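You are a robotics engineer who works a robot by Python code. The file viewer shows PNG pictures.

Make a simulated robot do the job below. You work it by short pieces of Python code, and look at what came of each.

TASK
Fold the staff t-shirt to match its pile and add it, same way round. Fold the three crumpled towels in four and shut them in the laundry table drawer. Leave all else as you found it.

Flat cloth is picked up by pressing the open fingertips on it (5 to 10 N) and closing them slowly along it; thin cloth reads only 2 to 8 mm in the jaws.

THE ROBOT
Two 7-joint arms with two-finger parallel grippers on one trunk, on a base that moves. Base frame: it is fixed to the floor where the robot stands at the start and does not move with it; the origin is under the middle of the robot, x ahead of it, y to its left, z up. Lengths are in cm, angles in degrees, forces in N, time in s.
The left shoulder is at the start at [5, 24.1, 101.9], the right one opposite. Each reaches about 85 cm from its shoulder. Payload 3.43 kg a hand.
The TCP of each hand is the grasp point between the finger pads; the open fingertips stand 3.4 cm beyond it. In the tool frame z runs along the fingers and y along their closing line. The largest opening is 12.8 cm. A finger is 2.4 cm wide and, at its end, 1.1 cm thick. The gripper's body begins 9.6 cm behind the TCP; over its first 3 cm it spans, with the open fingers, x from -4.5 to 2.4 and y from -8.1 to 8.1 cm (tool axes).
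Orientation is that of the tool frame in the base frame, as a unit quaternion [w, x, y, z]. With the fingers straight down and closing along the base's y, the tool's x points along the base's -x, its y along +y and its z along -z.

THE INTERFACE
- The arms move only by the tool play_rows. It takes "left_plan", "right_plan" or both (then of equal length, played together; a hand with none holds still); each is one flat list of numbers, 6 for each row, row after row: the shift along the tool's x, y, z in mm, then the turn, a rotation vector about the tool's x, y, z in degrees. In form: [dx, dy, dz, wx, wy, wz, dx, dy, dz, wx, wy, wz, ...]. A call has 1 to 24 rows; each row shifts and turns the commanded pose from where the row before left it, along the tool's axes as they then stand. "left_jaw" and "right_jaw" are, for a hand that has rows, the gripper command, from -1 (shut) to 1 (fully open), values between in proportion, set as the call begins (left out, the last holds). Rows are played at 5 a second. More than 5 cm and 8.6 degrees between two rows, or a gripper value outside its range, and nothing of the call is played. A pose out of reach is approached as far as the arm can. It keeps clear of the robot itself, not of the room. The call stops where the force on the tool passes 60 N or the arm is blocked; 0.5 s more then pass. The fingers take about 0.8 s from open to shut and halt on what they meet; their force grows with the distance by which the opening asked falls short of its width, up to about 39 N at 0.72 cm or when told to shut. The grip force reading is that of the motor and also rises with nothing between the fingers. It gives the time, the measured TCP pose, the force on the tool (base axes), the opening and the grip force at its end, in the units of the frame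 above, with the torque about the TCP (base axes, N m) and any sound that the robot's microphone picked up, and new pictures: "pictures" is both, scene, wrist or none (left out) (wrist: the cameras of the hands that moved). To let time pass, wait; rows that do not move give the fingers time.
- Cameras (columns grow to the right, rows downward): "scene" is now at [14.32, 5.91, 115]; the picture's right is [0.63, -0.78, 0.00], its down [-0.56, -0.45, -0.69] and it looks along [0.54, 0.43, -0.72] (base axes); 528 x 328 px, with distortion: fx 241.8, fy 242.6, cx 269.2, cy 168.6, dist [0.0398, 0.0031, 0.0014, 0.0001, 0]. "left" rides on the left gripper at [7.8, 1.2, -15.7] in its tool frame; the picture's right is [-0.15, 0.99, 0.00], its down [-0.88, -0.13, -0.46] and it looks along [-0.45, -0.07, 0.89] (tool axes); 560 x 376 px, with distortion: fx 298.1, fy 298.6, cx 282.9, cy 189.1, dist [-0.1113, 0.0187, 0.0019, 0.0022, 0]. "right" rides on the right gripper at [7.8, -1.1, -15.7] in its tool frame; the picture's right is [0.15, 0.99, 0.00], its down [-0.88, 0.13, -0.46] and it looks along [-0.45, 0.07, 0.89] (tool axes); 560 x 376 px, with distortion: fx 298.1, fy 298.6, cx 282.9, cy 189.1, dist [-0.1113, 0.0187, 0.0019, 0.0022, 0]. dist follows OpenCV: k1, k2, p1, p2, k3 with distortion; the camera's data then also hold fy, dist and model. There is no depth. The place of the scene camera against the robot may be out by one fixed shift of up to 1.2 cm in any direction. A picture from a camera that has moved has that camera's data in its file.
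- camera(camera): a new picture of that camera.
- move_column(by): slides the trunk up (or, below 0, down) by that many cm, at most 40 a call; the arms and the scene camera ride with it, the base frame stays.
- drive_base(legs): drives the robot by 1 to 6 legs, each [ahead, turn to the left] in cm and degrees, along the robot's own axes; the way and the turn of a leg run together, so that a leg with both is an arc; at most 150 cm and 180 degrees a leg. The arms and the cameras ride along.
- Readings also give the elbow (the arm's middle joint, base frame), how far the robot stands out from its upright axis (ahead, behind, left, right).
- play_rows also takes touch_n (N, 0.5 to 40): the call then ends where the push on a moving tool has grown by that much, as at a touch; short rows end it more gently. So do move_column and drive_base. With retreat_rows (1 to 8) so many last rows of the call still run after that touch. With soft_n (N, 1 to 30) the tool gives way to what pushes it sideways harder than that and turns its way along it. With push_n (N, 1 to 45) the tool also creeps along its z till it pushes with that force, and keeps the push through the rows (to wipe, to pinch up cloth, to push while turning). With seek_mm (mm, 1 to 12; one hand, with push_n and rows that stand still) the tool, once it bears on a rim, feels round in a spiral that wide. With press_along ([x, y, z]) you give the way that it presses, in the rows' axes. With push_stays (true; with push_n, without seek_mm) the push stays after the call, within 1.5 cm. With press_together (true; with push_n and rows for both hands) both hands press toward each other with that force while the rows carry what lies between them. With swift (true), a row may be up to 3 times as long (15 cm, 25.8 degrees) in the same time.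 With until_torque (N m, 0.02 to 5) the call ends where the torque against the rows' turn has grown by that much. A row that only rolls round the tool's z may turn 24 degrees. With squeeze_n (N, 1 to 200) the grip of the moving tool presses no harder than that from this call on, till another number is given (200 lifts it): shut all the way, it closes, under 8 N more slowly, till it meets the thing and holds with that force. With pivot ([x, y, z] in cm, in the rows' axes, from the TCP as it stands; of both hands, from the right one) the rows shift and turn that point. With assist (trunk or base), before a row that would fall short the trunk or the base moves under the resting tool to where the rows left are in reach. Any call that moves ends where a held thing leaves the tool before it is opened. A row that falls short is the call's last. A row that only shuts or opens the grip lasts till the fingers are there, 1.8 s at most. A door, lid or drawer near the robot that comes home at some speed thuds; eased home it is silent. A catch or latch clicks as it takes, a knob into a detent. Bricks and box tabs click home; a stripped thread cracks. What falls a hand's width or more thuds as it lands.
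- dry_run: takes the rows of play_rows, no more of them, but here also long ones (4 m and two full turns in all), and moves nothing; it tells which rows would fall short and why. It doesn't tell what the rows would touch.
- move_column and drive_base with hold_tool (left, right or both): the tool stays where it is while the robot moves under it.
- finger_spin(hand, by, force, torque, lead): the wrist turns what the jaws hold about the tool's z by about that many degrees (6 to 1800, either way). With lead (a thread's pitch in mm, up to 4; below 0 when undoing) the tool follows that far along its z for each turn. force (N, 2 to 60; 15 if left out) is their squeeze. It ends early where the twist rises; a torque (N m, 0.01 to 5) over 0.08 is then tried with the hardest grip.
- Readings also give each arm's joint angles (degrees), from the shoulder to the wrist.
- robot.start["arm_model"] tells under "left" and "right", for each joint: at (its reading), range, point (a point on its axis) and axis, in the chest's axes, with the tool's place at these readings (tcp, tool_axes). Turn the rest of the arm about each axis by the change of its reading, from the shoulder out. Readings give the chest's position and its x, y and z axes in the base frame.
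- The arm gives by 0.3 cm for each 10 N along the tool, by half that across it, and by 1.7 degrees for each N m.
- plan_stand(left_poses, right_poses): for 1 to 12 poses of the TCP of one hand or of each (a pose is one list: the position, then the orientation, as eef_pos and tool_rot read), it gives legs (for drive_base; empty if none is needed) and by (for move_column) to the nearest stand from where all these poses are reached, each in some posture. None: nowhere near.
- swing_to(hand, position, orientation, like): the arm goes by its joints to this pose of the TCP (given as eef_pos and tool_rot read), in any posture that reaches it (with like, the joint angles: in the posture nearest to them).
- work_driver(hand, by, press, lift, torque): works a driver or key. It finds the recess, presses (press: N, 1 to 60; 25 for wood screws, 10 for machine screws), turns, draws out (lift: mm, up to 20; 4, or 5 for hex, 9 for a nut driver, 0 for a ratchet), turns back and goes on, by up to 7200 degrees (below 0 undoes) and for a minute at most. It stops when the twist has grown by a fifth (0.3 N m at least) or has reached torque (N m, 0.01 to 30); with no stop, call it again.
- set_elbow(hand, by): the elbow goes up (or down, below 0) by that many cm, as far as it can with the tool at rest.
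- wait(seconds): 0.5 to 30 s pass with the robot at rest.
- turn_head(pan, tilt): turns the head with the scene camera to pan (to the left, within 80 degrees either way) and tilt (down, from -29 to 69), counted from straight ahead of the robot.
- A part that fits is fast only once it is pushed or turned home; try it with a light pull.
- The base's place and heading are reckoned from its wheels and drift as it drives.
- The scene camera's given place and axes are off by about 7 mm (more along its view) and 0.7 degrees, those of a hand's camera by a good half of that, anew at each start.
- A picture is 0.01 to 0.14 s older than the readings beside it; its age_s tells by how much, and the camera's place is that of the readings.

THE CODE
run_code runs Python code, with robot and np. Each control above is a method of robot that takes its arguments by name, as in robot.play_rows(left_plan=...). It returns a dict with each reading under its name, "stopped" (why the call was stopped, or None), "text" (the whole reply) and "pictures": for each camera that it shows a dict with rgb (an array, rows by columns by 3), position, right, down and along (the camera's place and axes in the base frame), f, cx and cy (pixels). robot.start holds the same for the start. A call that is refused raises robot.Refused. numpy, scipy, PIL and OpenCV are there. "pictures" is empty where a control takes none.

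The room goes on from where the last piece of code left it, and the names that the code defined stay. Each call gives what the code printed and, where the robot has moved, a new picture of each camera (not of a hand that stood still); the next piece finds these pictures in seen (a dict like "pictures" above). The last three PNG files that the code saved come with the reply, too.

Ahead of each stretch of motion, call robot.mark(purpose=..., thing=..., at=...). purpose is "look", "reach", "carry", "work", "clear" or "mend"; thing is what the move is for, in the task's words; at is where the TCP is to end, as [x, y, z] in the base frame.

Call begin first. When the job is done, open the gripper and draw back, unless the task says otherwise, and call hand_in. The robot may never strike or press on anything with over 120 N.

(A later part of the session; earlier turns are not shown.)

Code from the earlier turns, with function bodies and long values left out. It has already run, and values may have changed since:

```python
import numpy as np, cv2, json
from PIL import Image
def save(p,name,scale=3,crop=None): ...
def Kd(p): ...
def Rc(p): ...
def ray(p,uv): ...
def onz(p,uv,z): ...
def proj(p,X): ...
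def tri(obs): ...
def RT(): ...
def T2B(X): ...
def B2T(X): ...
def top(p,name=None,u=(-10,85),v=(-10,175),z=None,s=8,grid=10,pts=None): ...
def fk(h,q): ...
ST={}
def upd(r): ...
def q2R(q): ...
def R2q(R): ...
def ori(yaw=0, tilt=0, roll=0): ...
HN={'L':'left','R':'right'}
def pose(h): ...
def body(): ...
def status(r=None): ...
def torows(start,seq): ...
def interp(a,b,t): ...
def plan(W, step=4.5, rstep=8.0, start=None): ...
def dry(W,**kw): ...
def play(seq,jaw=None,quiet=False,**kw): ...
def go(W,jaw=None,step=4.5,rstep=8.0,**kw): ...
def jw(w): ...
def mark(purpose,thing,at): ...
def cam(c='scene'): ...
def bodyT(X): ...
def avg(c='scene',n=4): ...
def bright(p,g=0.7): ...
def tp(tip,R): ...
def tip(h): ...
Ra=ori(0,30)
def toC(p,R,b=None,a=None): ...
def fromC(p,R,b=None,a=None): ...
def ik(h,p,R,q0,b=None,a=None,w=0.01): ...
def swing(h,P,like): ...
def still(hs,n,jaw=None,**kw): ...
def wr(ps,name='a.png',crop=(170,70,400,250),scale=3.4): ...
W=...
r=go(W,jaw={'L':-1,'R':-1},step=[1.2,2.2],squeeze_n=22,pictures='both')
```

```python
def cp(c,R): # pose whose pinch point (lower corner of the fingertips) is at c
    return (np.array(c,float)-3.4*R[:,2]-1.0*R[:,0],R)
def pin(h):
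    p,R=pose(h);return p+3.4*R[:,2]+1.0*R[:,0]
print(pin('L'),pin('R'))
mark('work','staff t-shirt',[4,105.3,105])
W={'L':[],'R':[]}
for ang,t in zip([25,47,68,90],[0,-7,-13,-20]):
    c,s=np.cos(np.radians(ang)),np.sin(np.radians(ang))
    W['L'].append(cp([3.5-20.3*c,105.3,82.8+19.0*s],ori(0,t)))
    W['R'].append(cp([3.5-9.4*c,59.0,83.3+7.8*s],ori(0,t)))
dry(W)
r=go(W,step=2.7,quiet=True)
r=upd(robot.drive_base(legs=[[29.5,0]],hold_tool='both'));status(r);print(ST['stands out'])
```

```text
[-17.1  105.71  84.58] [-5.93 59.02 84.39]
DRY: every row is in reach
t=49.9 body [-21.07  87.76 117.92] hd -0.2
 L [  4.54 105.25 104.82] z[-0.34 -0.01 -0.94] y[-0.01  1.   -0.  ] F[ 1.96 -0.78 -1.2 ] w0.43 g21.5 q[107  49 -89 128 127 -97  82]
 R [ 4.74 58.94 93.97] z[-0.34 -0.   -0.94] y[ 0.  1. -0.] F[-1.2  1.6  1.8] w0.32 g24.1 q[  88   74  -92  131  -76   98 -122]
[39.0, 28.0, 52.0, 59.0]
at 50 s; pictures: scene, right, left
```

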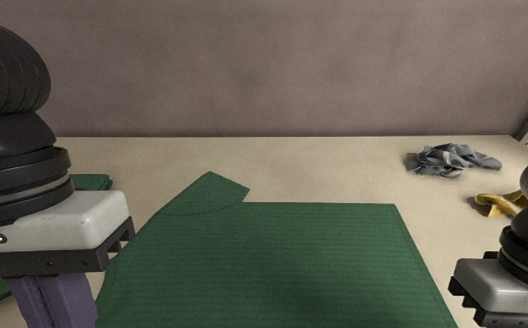

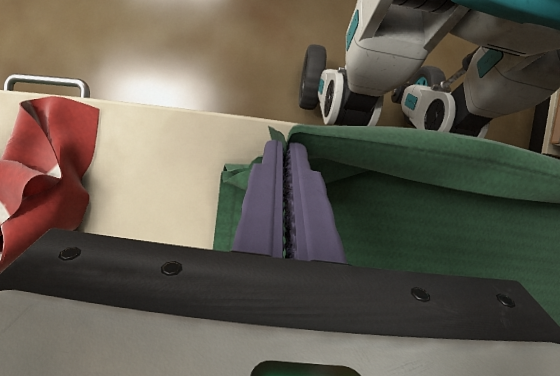

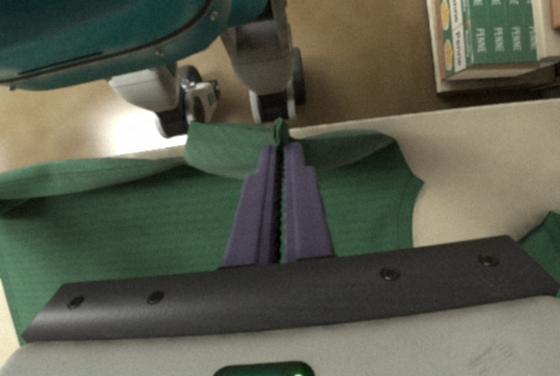

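```python
P7=dict(seen)
r=upd(robot.turn_head(pan=0,tilt=66))
p=r['pictures']['scene'];print(B2T(p['position']));save(bright(p),'a.png',2.6)
top(bright(p),'b.png',u=(-10,65),v=(40,140),s=13)
wr([P7['left'],P7['right']],'c.png',crop=(100,40,500,260),scale=2)
```

```text
[ -6.81  88.18 128.25]
at 52 s; pictures: scene, a.png, b.png, c.png
```

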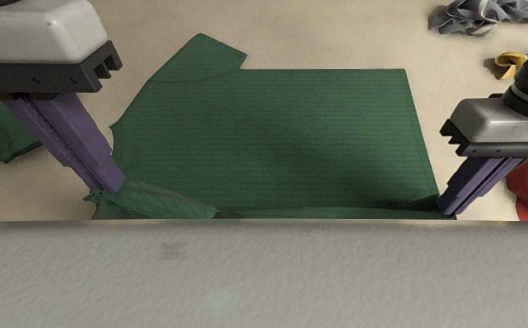

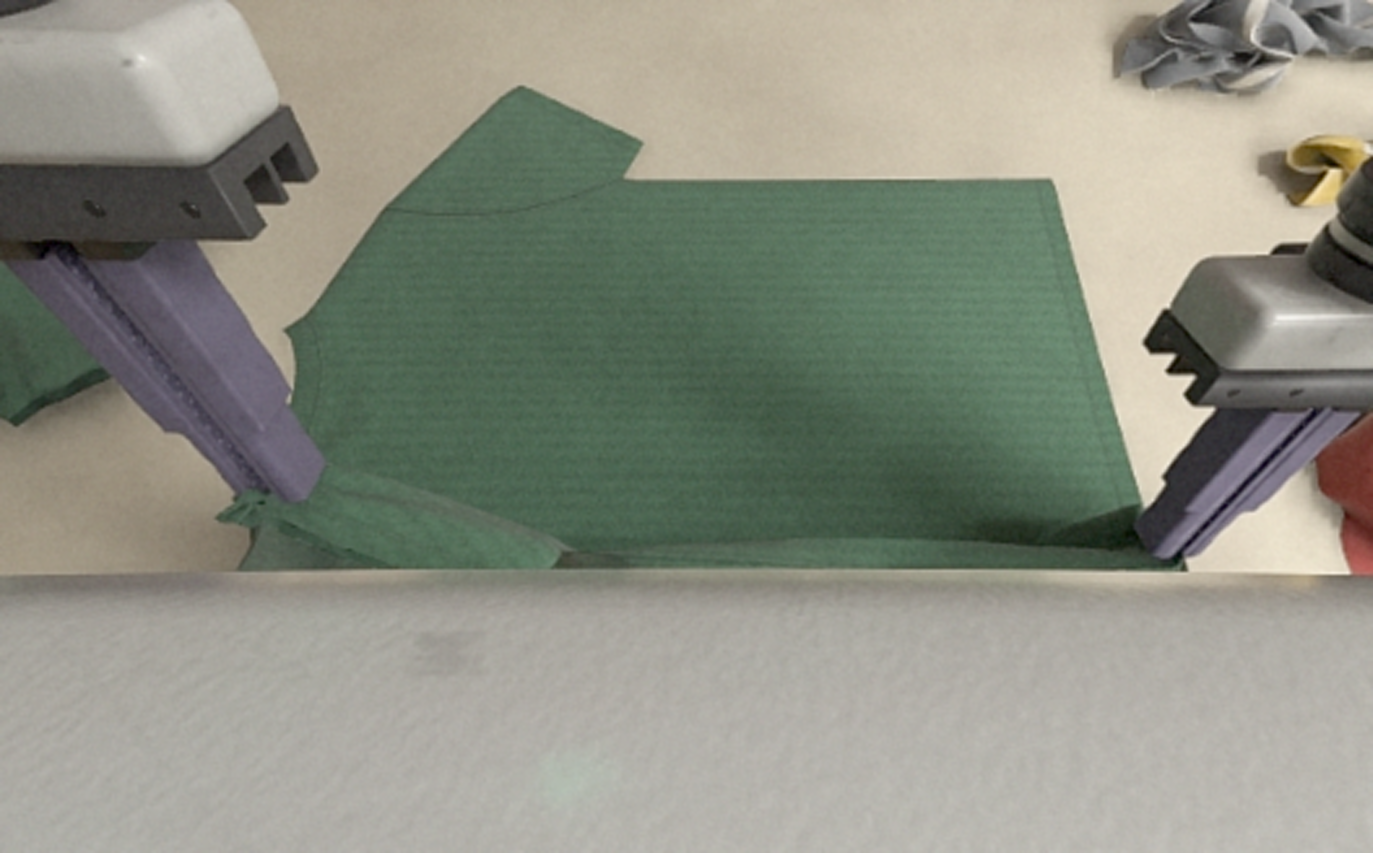

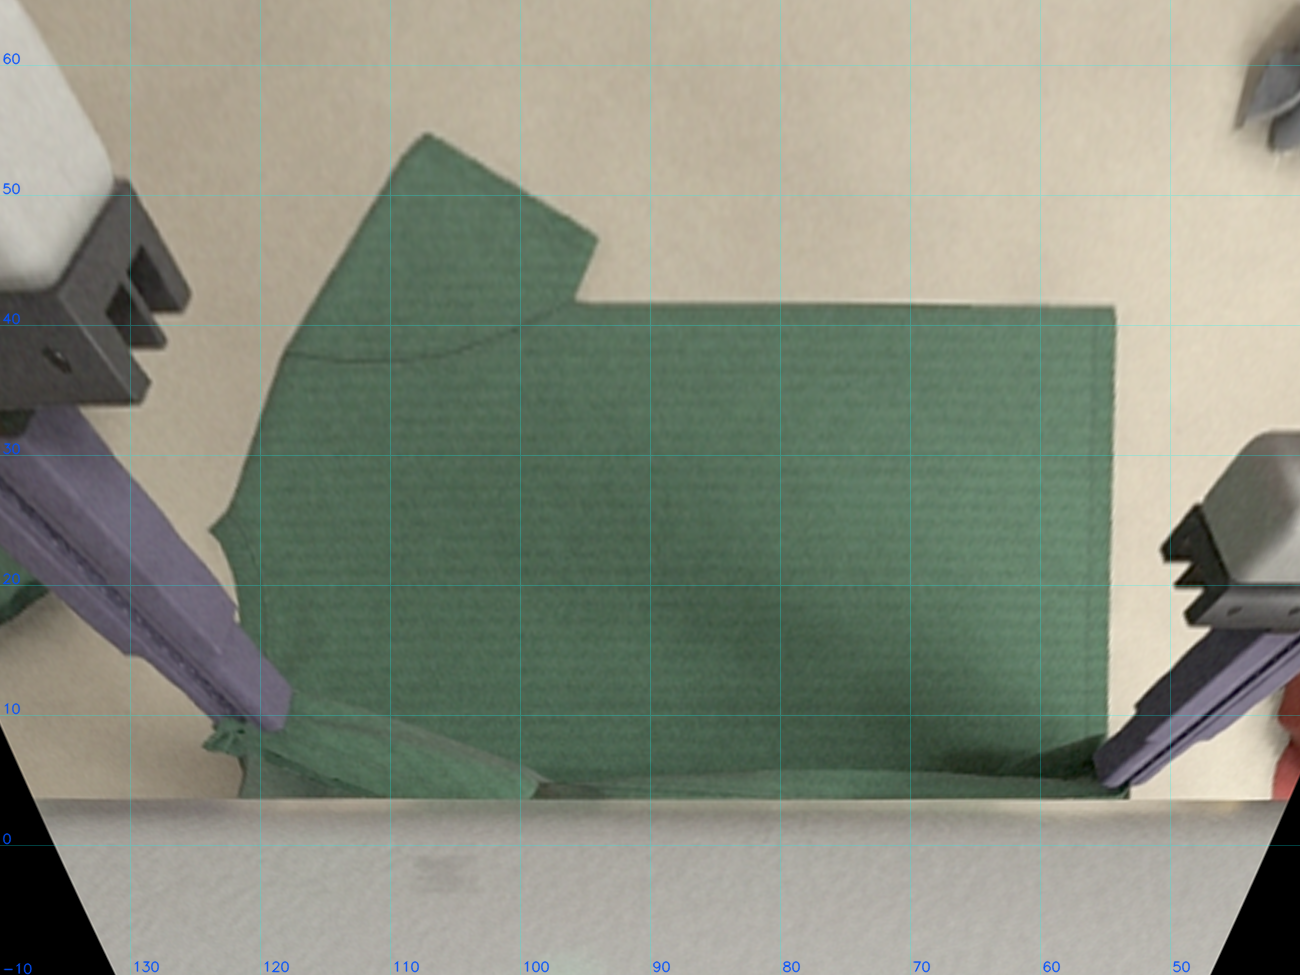

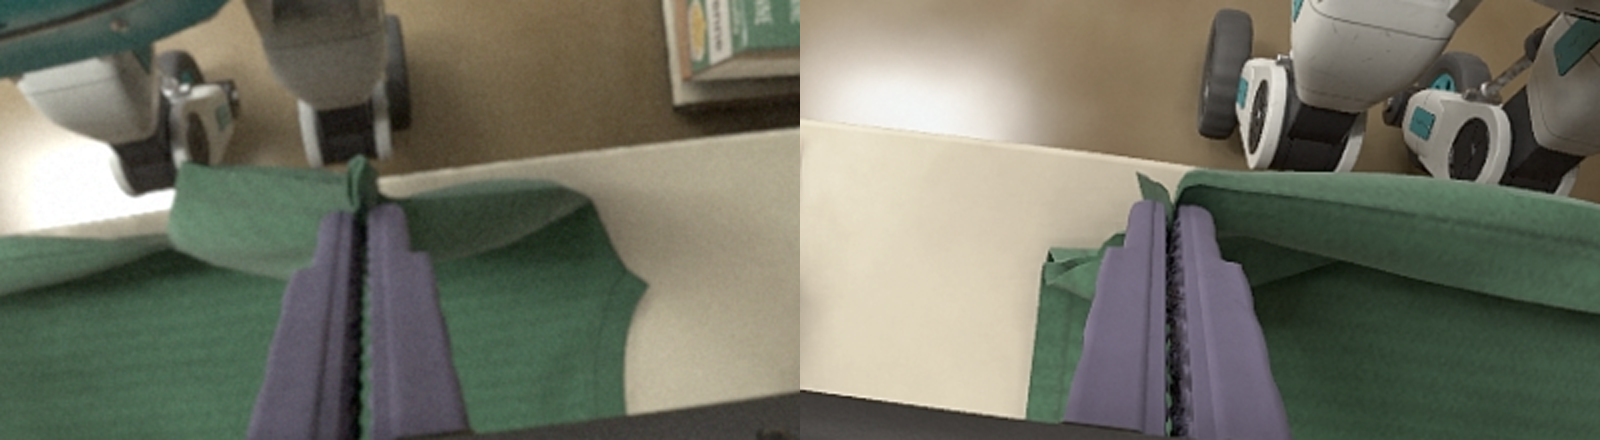

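```python
print(pin('L'),pin('R'))
mark('work','staff t-shirt',[26,105.5,87.5])
W={'L':[],'R':[]}
for (ul,zl,tl),(ur,zr,tr) in zip([(10,100.5,-30),(17,96.5,-38),(22,90.5,-40),(24.3,85.5,-40)],[(6,91,-33),(9,89.7,-45),(11.6,87.5,-54),(13.0,85.2,-58)]):
    W['L'].append(cp([ul,105.6,zl],ori(0,tl)));W['R'].append(cp([ur,58.8,zr],ori(0,tr)))
dry(W)
```

```text
[  2.49 105.23 101.94] [ 2.68 58.93 91.11]
DRY: every row is in reach
at 52 s; pictures: scene
```

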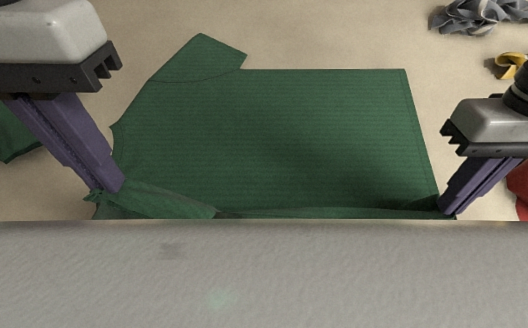

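```python
r=go(W,step=2.5,pictures='both');print(pin('L'),pin('R'))
p=r['pictures']['scene'];save(bright(p),'a.png',3,(40,0,528,230))
top(bright(p),'b.png',u=(-10,65),v=(40,140),s=13)
wr([r['pictures']['left'],r['pictures']['right']],'c.png',crop=(100,40,500,260),scale=2)
```

```text
t=55.0 body [-21.07  87.76 117.92] hd -0.2
 L [ 27.24 105.52  87.49] z[-0.64  0.   -0.77] y[0.01 1.   0.  ] F[-0.83 -1.42  0.6 ] w0.43 g21.7 q[  83    9 -109   33  118 -111   24]
 R [16.44 58.77 86.21] z[-0.85 -0.   -0.53] y[ 0.  1. -0.] F[ 0.6  -1.53  3.5 ] w0.31 g24.0 q[  81   31 -114   56  -58  115 -156]
 left joints allow a turn about the tool's z of: [190.0, -150.0] | right joints allow a turn about the tool's z of: [340.0, -10.0]
[ 24.29 105.54  85.53] [13.03 58.76 85.24]
at 55 s; pictures: scene, right, left, a.png, b.png, c.png
```

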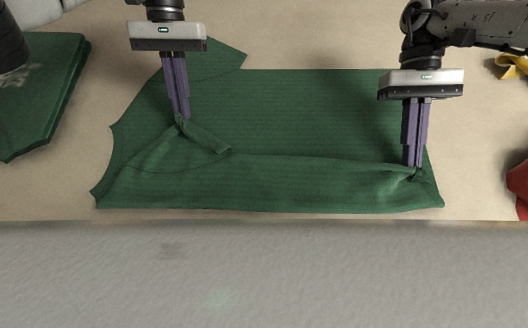

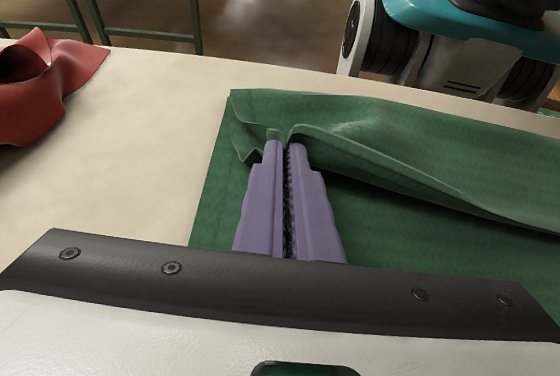

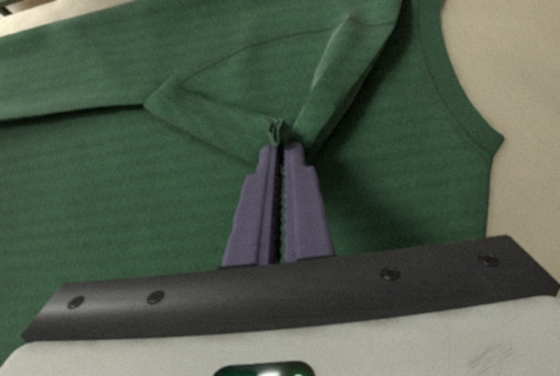

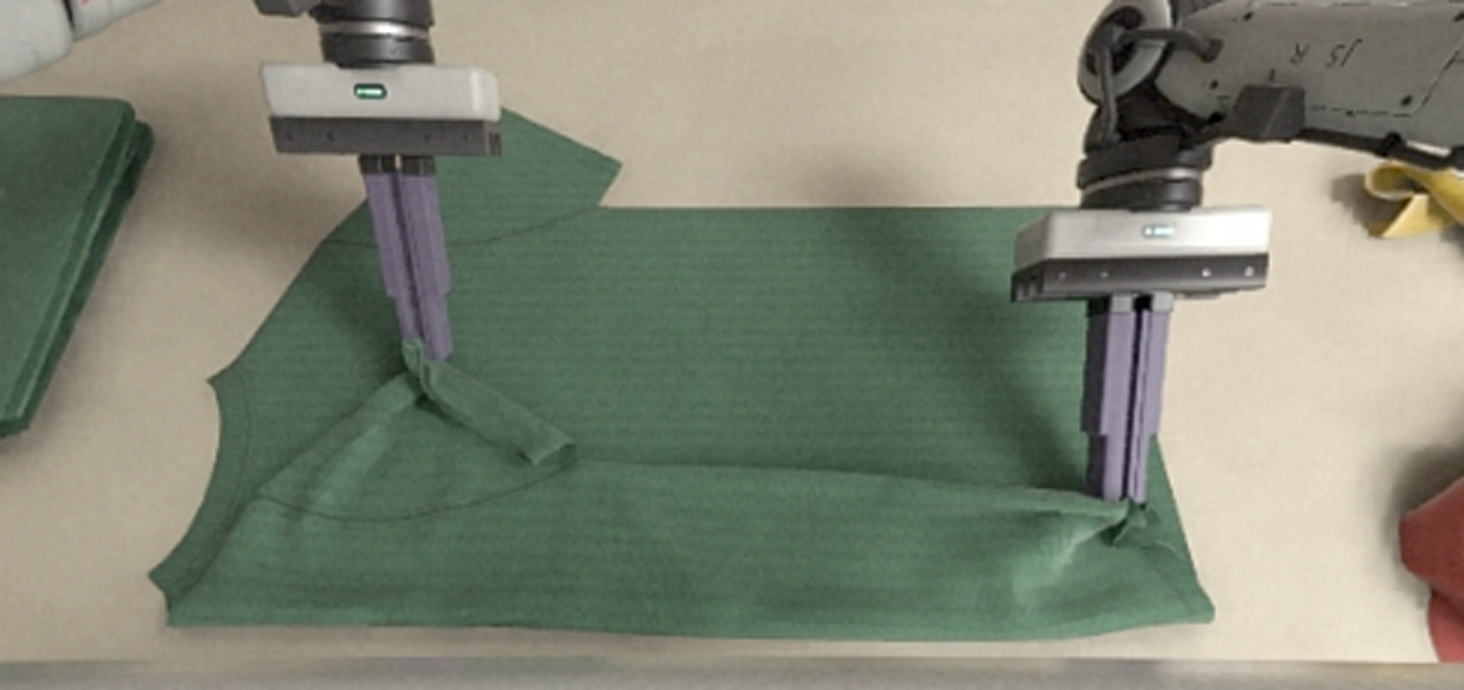

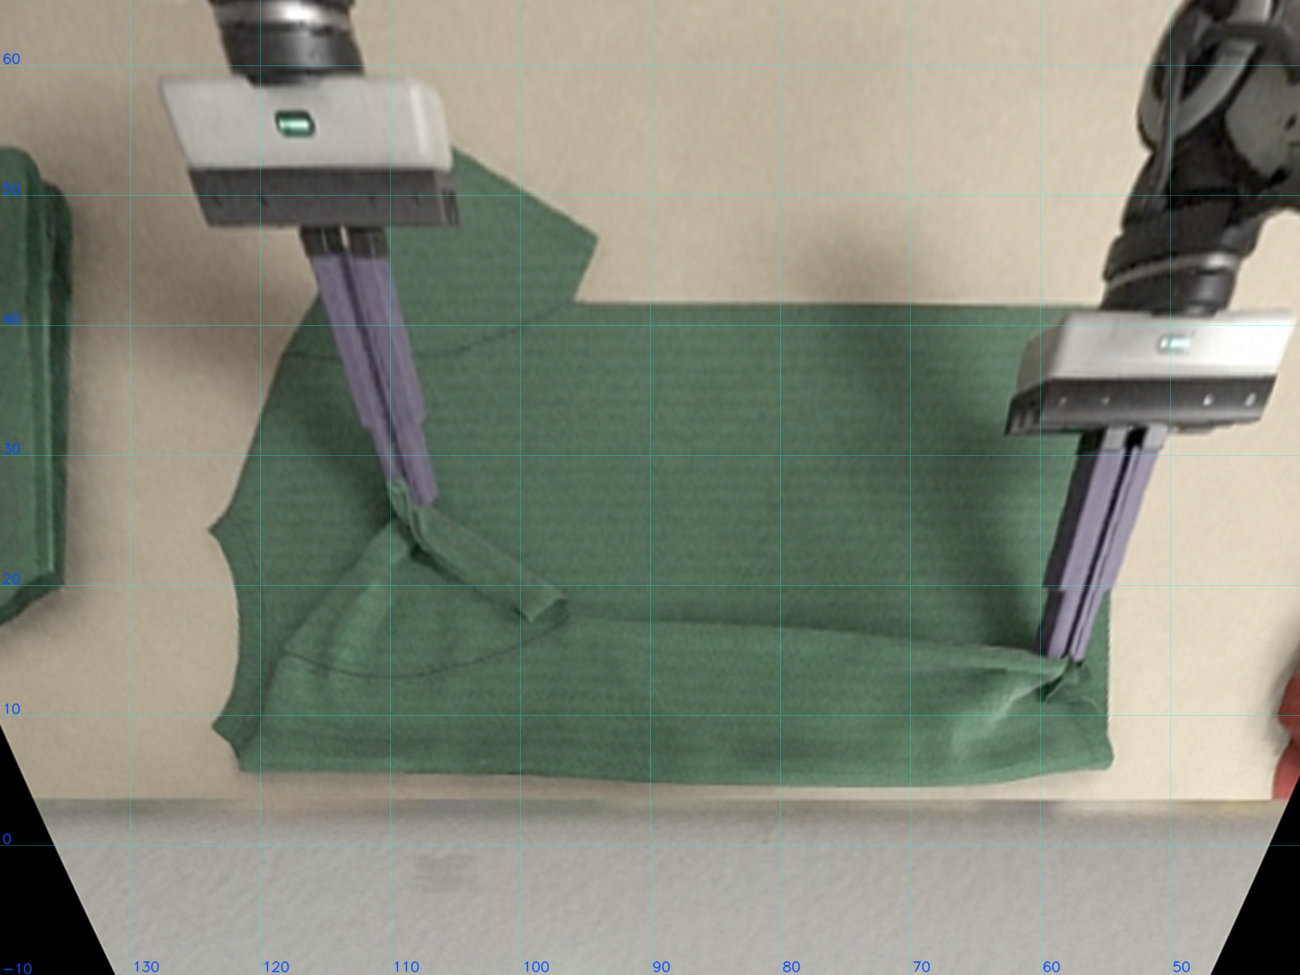

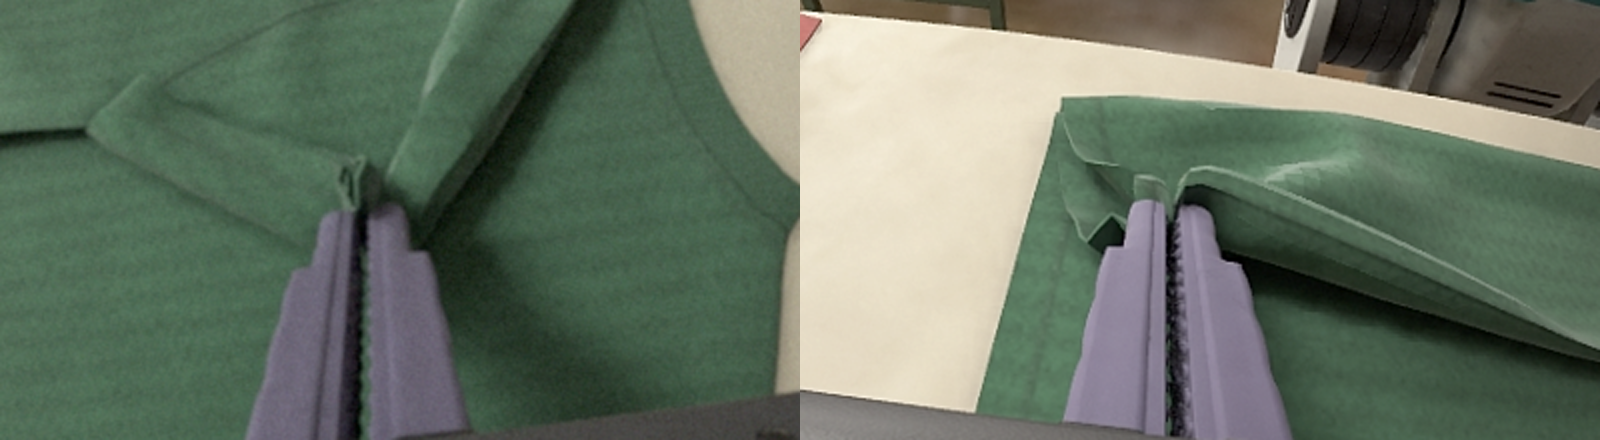

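```python
W={'L':[cp([21,105.6,87.5],ori(0,-42)),cp([21.8,105.6,84.6],ori(0,-44))],'R':[cp([10,58.6,86],ori(0,-58)),cp([10.6,58.4,84.3],ori(0,-58))]}
r=go(W,step=1.3,pictures='both');print(pin('L'),pin('R'))
p=r['pictures']['scene'];save(bright(p),'a.png',3,(40,0,528,230))
top(bright(p),'b.png',u=(-10,65),v=(40,140),s=13)
```

```text
t=56.7 body [-21.07  87.76 117.93] hd -0.2
 L [ 24.86 105.6   86.3 ] z[-0.69  0.   -0.72] y[0. 1. 0.] F[-0.02  0.63  1.9 ] w0.43 g20.7 q[  81   11 -107   38  119 -111   27]
 R [13.99 58.4  85.2 ] z[-0.85  0.   -0.52] y[-0.  1.  0.] F[-1.71 -1.59  4.2 ] w0.31 g24.4 q[  80   35 -114   63  -58  113 -154]
 left joints allow a turn about the tool's z of: [200.0, -150.0] | right joints allow a turn about the tool's z of: [330.0, -20.0]
[ 21.78 105.61  84.54] [10.56 58.4  84.28]
at 57 s; pictures: scene, right, left, a.png, b.png
```

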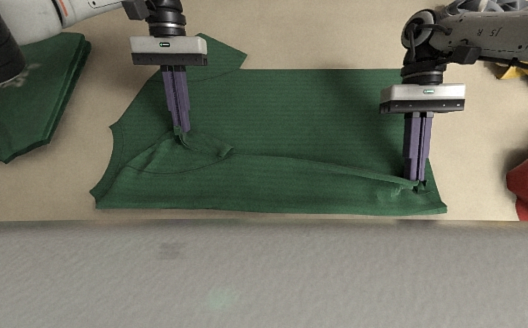

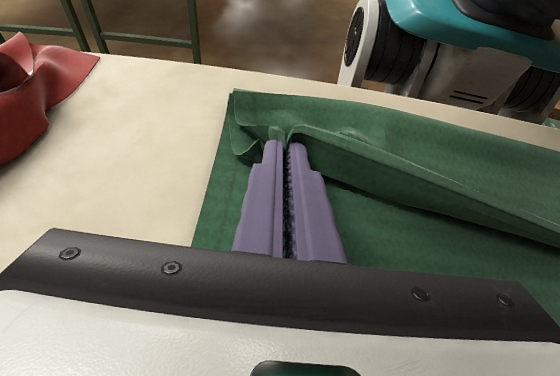

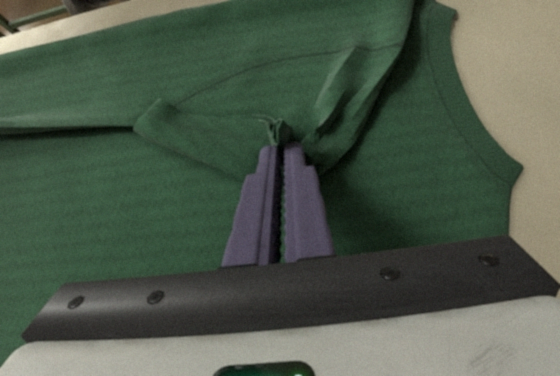

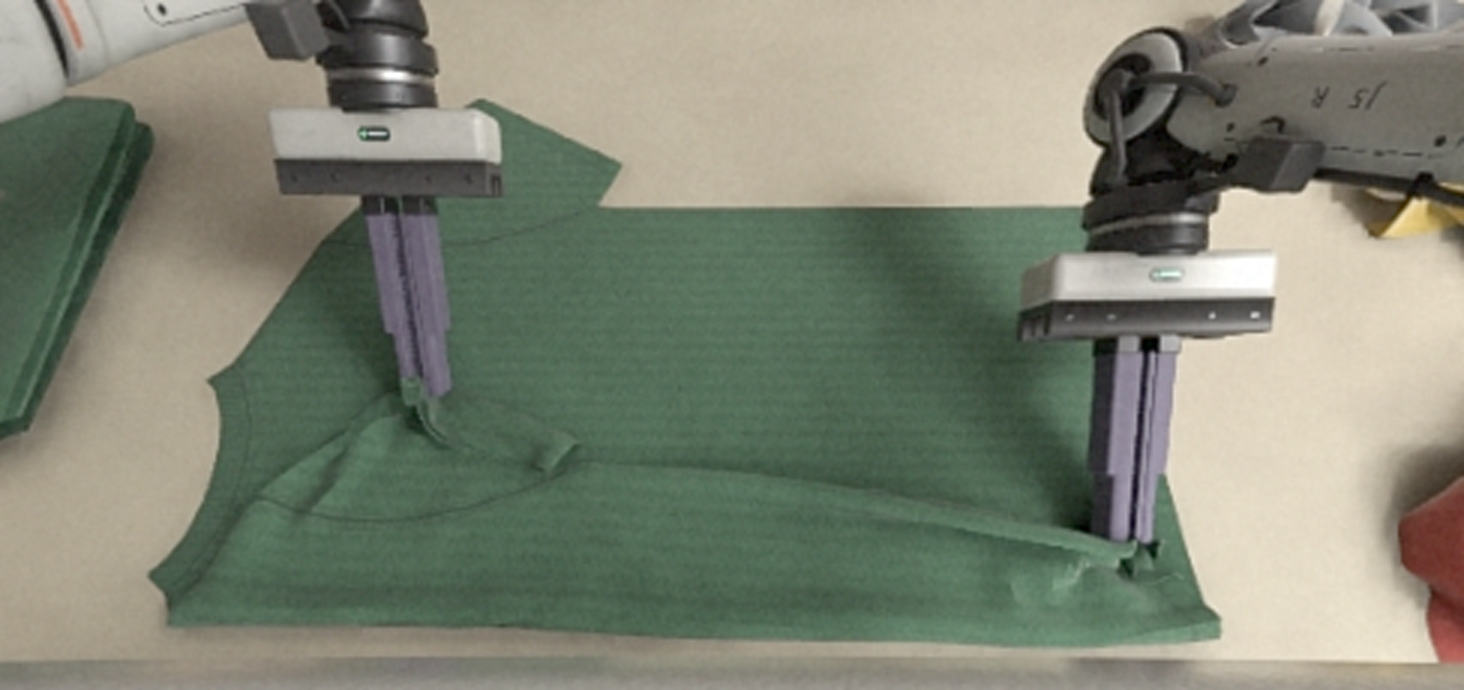

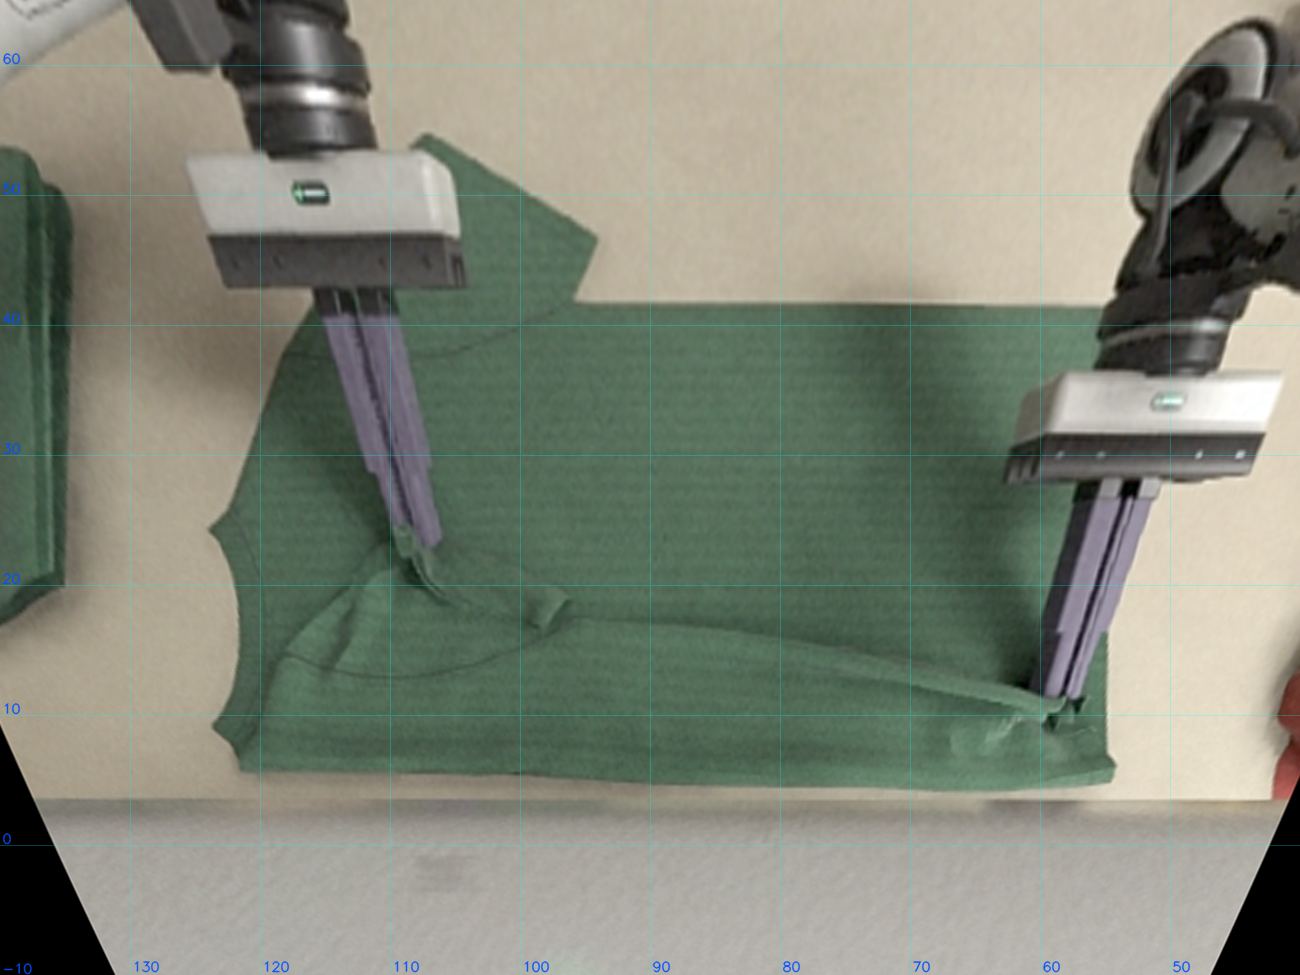

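```python
W={'L':[cp([25.3,105.6,85.0],ori(0,-40))],'R':[cp([12.6,58.4,84.5],ori(0,-58))]}
r=go(W,step=1.3,quiet=True)
mark('clear','staff t-shirt',[32,105.6,91])
W={'L':[cp([25.3,105.6,85.0],ori(0,-40))]*3+[cp([27.5,105.6,85.5],ori(0,-33)),cp([33,105.6,89],ori(0,-15))],'R':[cp([12.6,58.4,84.5],ori(0,-58))]*3+[cp([15.5,58.4,85.3],ori(0,-52)),cp([23,58.4,90],ori(0,-33))]}
r=go(W,jaw={'L':jw(4),'R':jw(4)},step=3,pictures='both');print(pin('L'),pin('R'))
p=r['pictures']['scene'];save(bright(p),'a.png',3,(40,0,528,230))
top(bright(p),'b.png',u=(-10,65),v=(40,140),s=13)
```

```text
t=60.5 body [-21.07  87.76 117.99] hd -0.2
 L [ 34.85 105.68  91.99] z[-0.26  0.   -0.97] y[-0.  1.  0.] F[ 1.13  0.3  -0.7 ] w4.03 g0.0 q[  94   17 -108   50  112  -93   31]
 R [25.71 58.39 92.34] z[-0.54 -0.   -0.84] y[ 0.    1.   -0.01] F[-0.72  0.73  2.2 ] w4.01 g0.0 q[  94   34 -110   60  -65  106 -155]
 left joints allow a turn about the tool's z of: [200.0, -150.0] | right joints allow a turn about the tool's z of: [330.0, -20.0]
[ 33.01 105.69  88.96] [23.02 58.38 90.03]
at 61 s; pictures: scene, right, left, a.png, b.png
```

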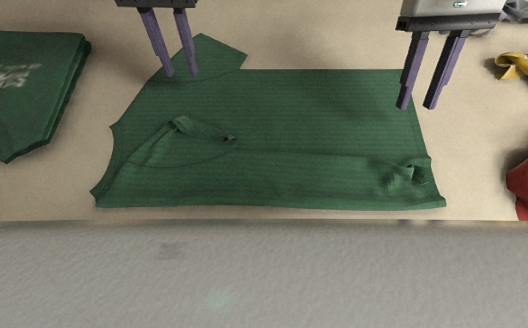

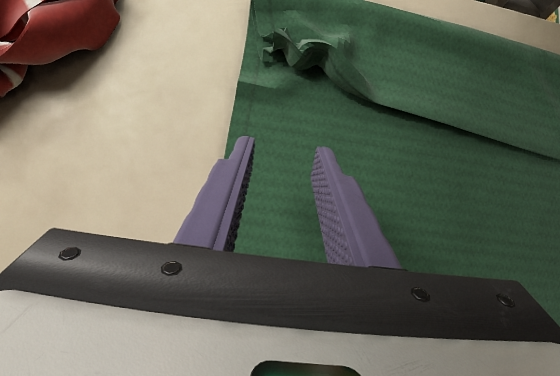

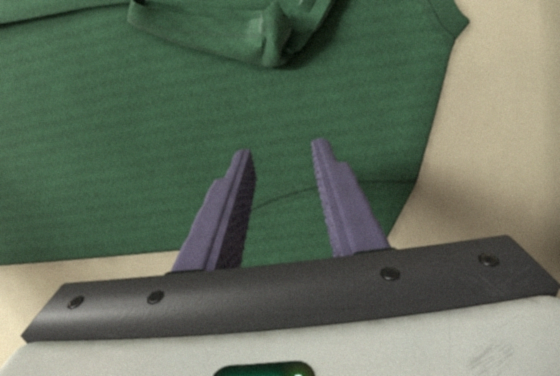

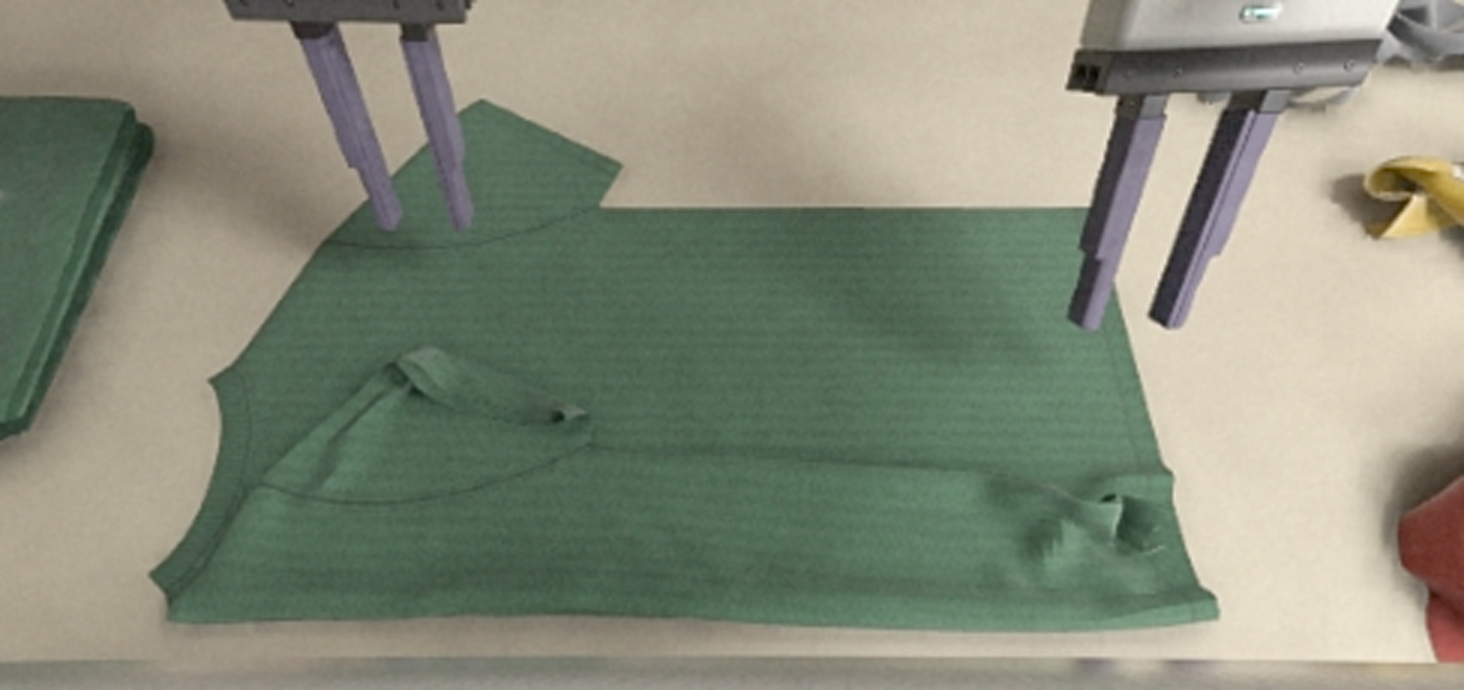

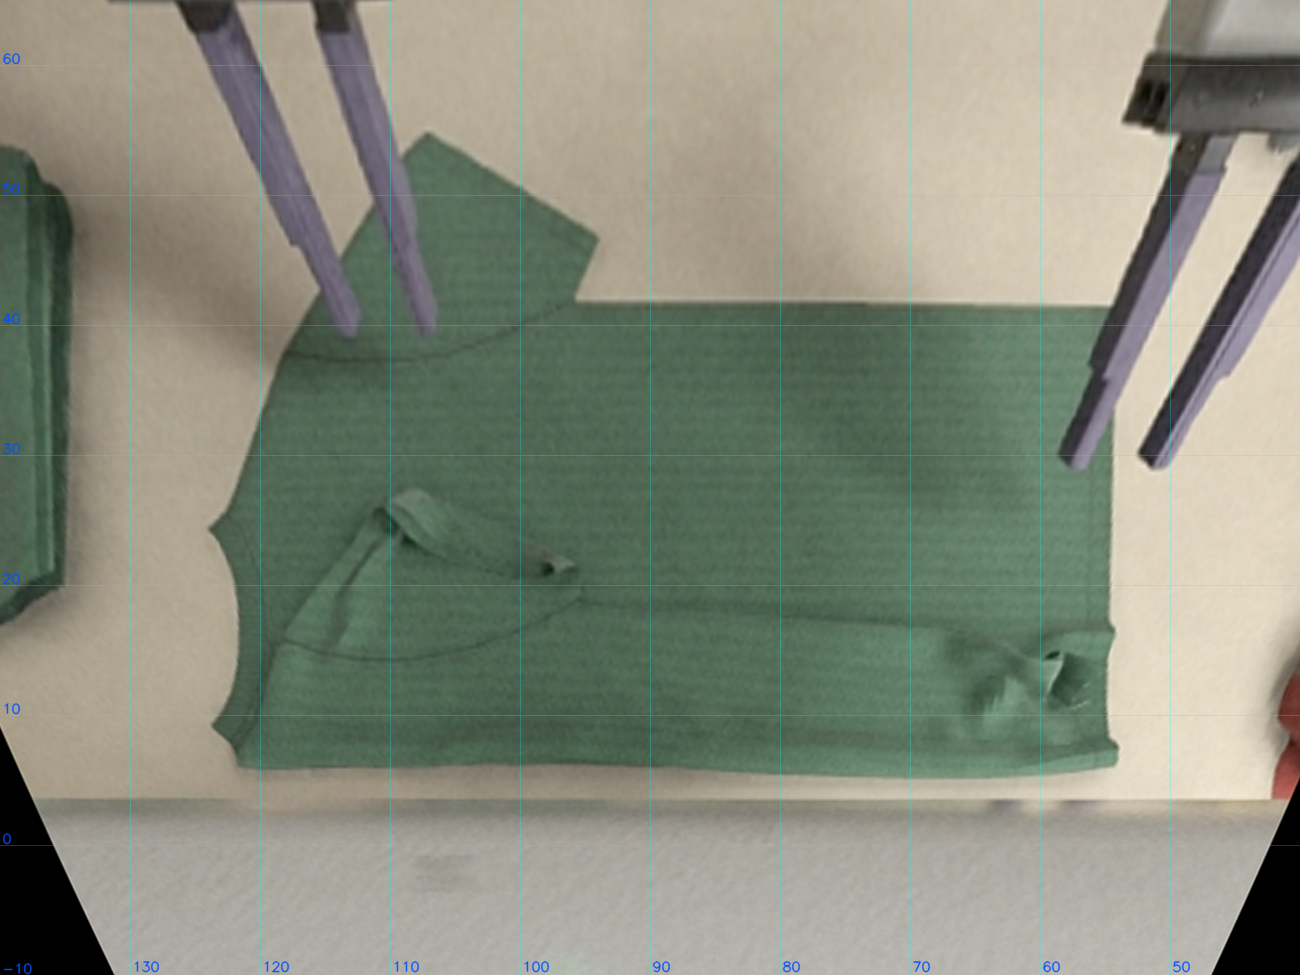

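```python
mark('reach','staff t-shirt',[51.5,105.2,86])
RL=ori(0,25);RR=ori(0,2)
W={'L':[cp([45,105.3,89],ori(0,12)),cp([51.8,105.2,85],RL)],'R':[cp([34,57.3,90],ori(0,-12)),cp([39.8,56.8,85],RR)]}
dry(W)
r=go(W,jaw={'L':jw(3.0),'R':jw(3.2)},step=3.5,pictures='wrist');print(pin('L'),pin('R'))
def topw(r,name='a.png',d=10,z=None):
    ims=[]
    for h in 'LR':
        if HN[h] in r['pictures']:
            c=pin(h);ims.append(top(bright(r['pictures'][HN[h]],.8),None,u=(round(c[0])-d,round(c[0])+d),v=(round(c[1])-d,round(c[1])+d),s=int(350/d),grid=2 if d<=10 else 5,z=z))
    Image.fromarray(np.hstack(ims)).save(name)
topw(r,z=82.15)
```

```text
DRY: every row is in reach
t=63.0 body [-21.07  87.76 118.05] hd -0.2
 L [ 51.25 105.16  88.55] z[ 0.42 -0.   -0.91] y[ 0.  1. -0.] F[ 0.55 -0.26 -0.2 ] w3.02 g0.1 q[  90   14 -111   45   91  -54   36]
 R [40.69 56.81 88.4 ] z[ 0.03  0.   -1.  ] y[-0.  1.  0.] F[ 0.54  3.28 -0.1 ] w3.17 g0.0 q[  92   33 -108   54  -79   75 -161]
 left joints allow a turn about the tool's z of: [200.0, -130.0] | right joints allow a turn about the tool's z of: [340.0, -10.0]
[ 51.78 105.15  85.05] [39.8  56.81 84.97]
at 63 s; pictures: scene, right, left, a.png
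```

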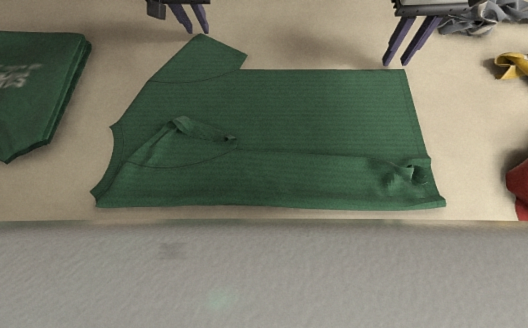

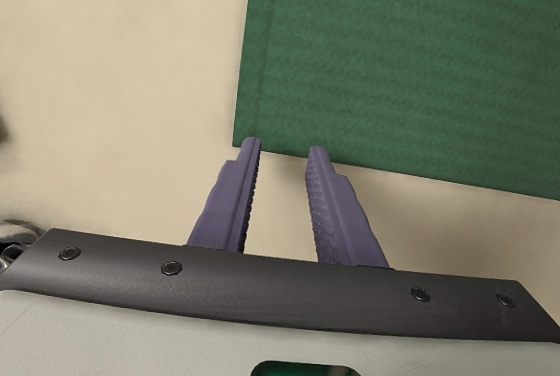

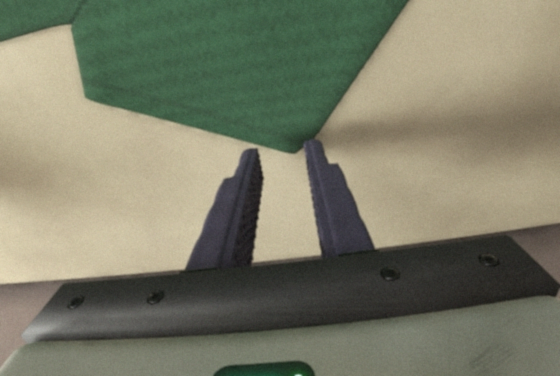

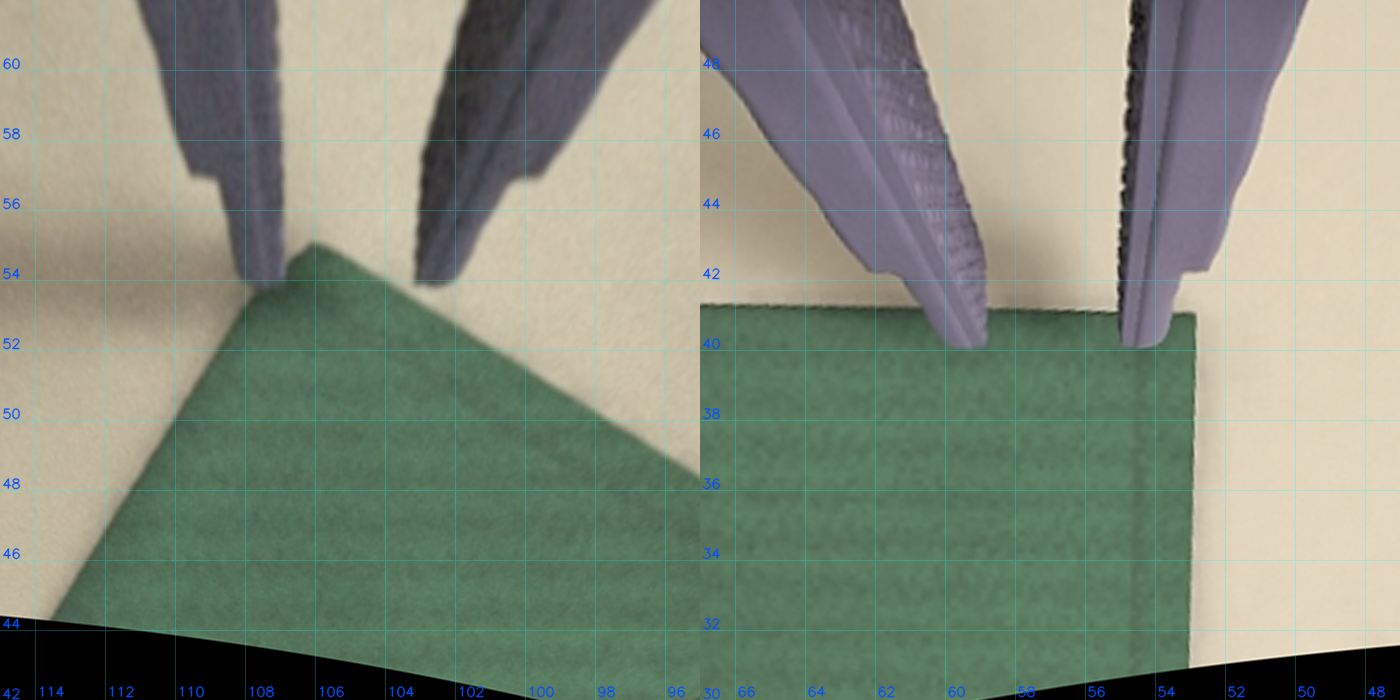

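```python
r=go({'L':[cp([52.5,105.5,82.8],RL)],'R':[cp([39.7,55.7,82.7],RR)]},step=1.5,quiet=True)
r=still('LR',4,push_n=6)
mark('work','staff t-shirt',pose('L')[0])
r=still('LR',6,jaw=-1,push_n=6,squeeze_n=10,pictures='wrist');print(pin('L'),pin('R'))
wr([r['pictures']['left'],r['pictures']['right']])
```

```text
t=64.8 body [-21.07  87.76 118.06] hd -0.2
 L [ 52.3  105.56  85.81] z[ 0.42 -0.   -0.91] y[ 0.  1. -0.] F[-0.28  0.81  6.  ] w3.02 g0.0 q[  85   10 -109   35   91  -52   30]
 R [40.54 55.69 85.7 ] z[ 0.04  0.   -1.  ] y[-0.  1.  0.] F[1.02 1.37 3.3 ] w3.17 g0.0 q[  89   33 -108   51  -79   72 -163]
 left joints allow a turn about the tool's z of: [200.0, -140.0] | right joints allow a turn about the tool's z of: [340.0, -10.0]
t=68.4 body [-21.07  87.76 118.05] hd -0.2
 L [ 52.48 105.5   85.8 ] z[ 0.43 -0.   -0.9 ] y[-0.  1. -0.] F[-0.7  -0.63  7.4 ] w0.33 g11.0 q[  85    9 -109   34   91  -52   29]
 R [40.55 55.74 85.67] z[ 0.04  0.   -1.  ] y[0. 1. 0.] F[-0.71  1.14  5.3 ] w0.49 g12.3 q[  89   33 -108   52  -79   72 -162]
 left joints allow a turn about the tool's z of: [200.0, -140.0] | right joints allow a turn about the tool's z of: [340.0, -10.0]
[ 53.02 105.49  82.3 ] [39.69 55.75 82.23]
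at 68 s; pictures: scene, right, left, a.png
```

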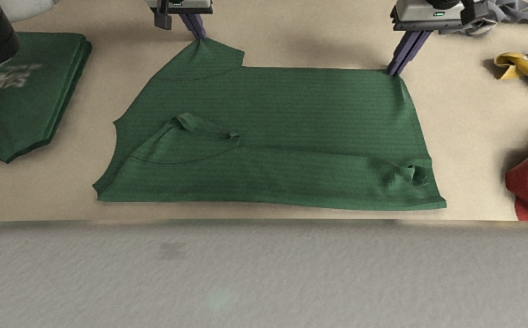

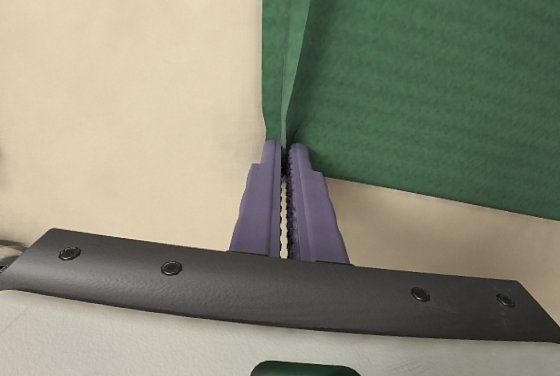

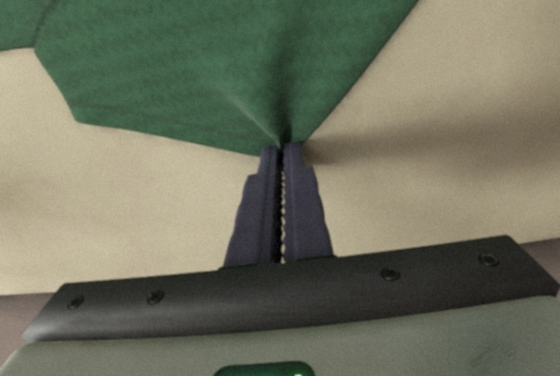

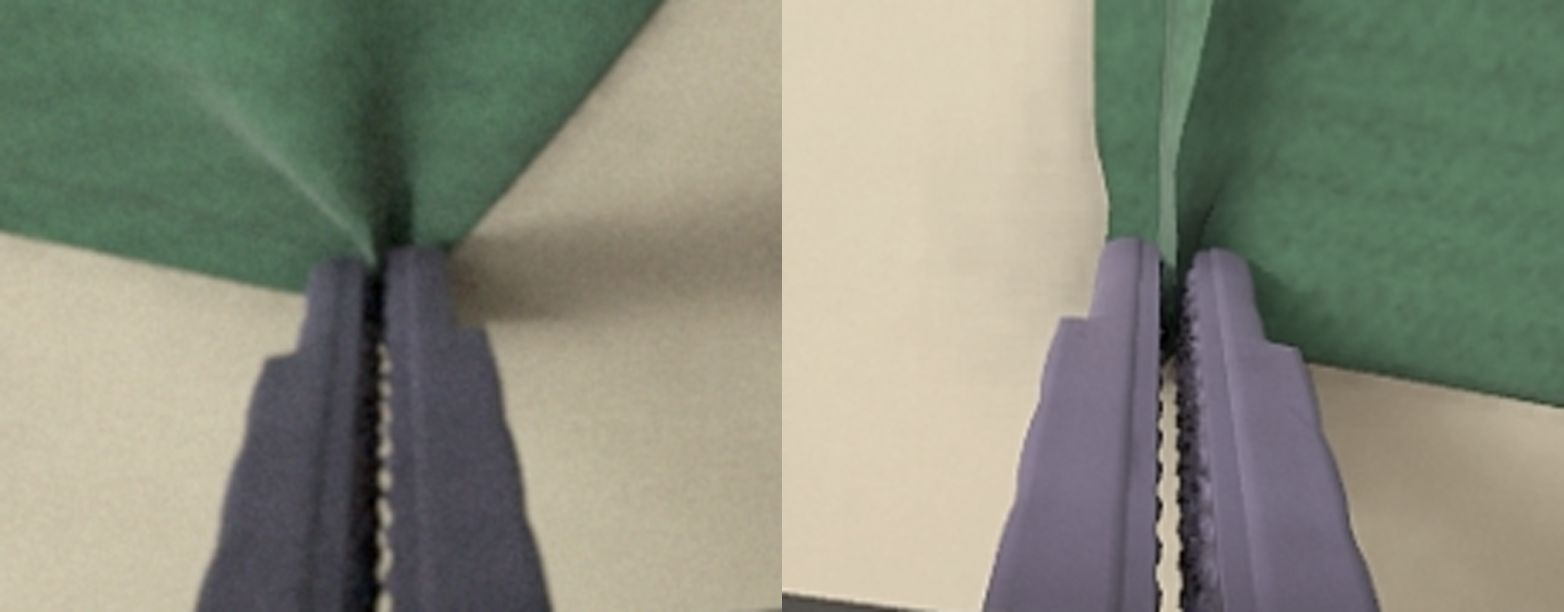

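```python
top(bright(seen['scene']),'b.png',u=(-10,65),v=(40,140),s=13)
mark('work','staff t-shirt',[32,104.8,104])
W={'L':[],'R':[]}
for ang,tl,tr,vl,vr in zip([20,45,68,90],[30,36,42,48],[10,22,34,45],[105.0,104.9,104.9,104.9],[56.2,56.3,56.3,56.3]):
    c,s=np.cos(np.radians(ang)),np.sin(np.radians(ang))
    W['L'].append(cp([32.6+19.6*c,vl,82.4+19.3*s],ori(0,tl)))
    W['R'].append(cp([32.0+7.2*c,vr,82.6+7.0*s],ori(0,tr)))
dry(W)
r=go(W,step=2.7,quiet=True)
r=upd(robot.drive_base(legs=[[-10,0]],hold_tool='both'));status(r);print(pin('L'),pin('R'))
save(bright(r['pictures']['scene']),'a.png',3,(40,0,528,230))
```

```text
DRY: every row is in reach
t=74.4 body [-30.39  88.47 117.87] hd -0.3
 L [ 30.95 104.75 104.25] z[ 0.74 -0.   -0.67] y[0. 1. 0.] F[ 1.86 -1.48 -1.2 ] w0.33 g11.7 q[ 114   38 -116  107   56  -60   83]
 R [30.51 56.17 92.44] z[ 0.7  -0.01 -0.72] y[ 0.  1. -0.] F[ 0.67  1.58 -3.1 ] w0.49 g12.0 q[  96   59 -114  103 -134   45 -112]
[ 32.79 104.75 101.22] [32.17 56.15 89.31]
at 75 s; pictures: scene, right, left, b.png, a.png
```

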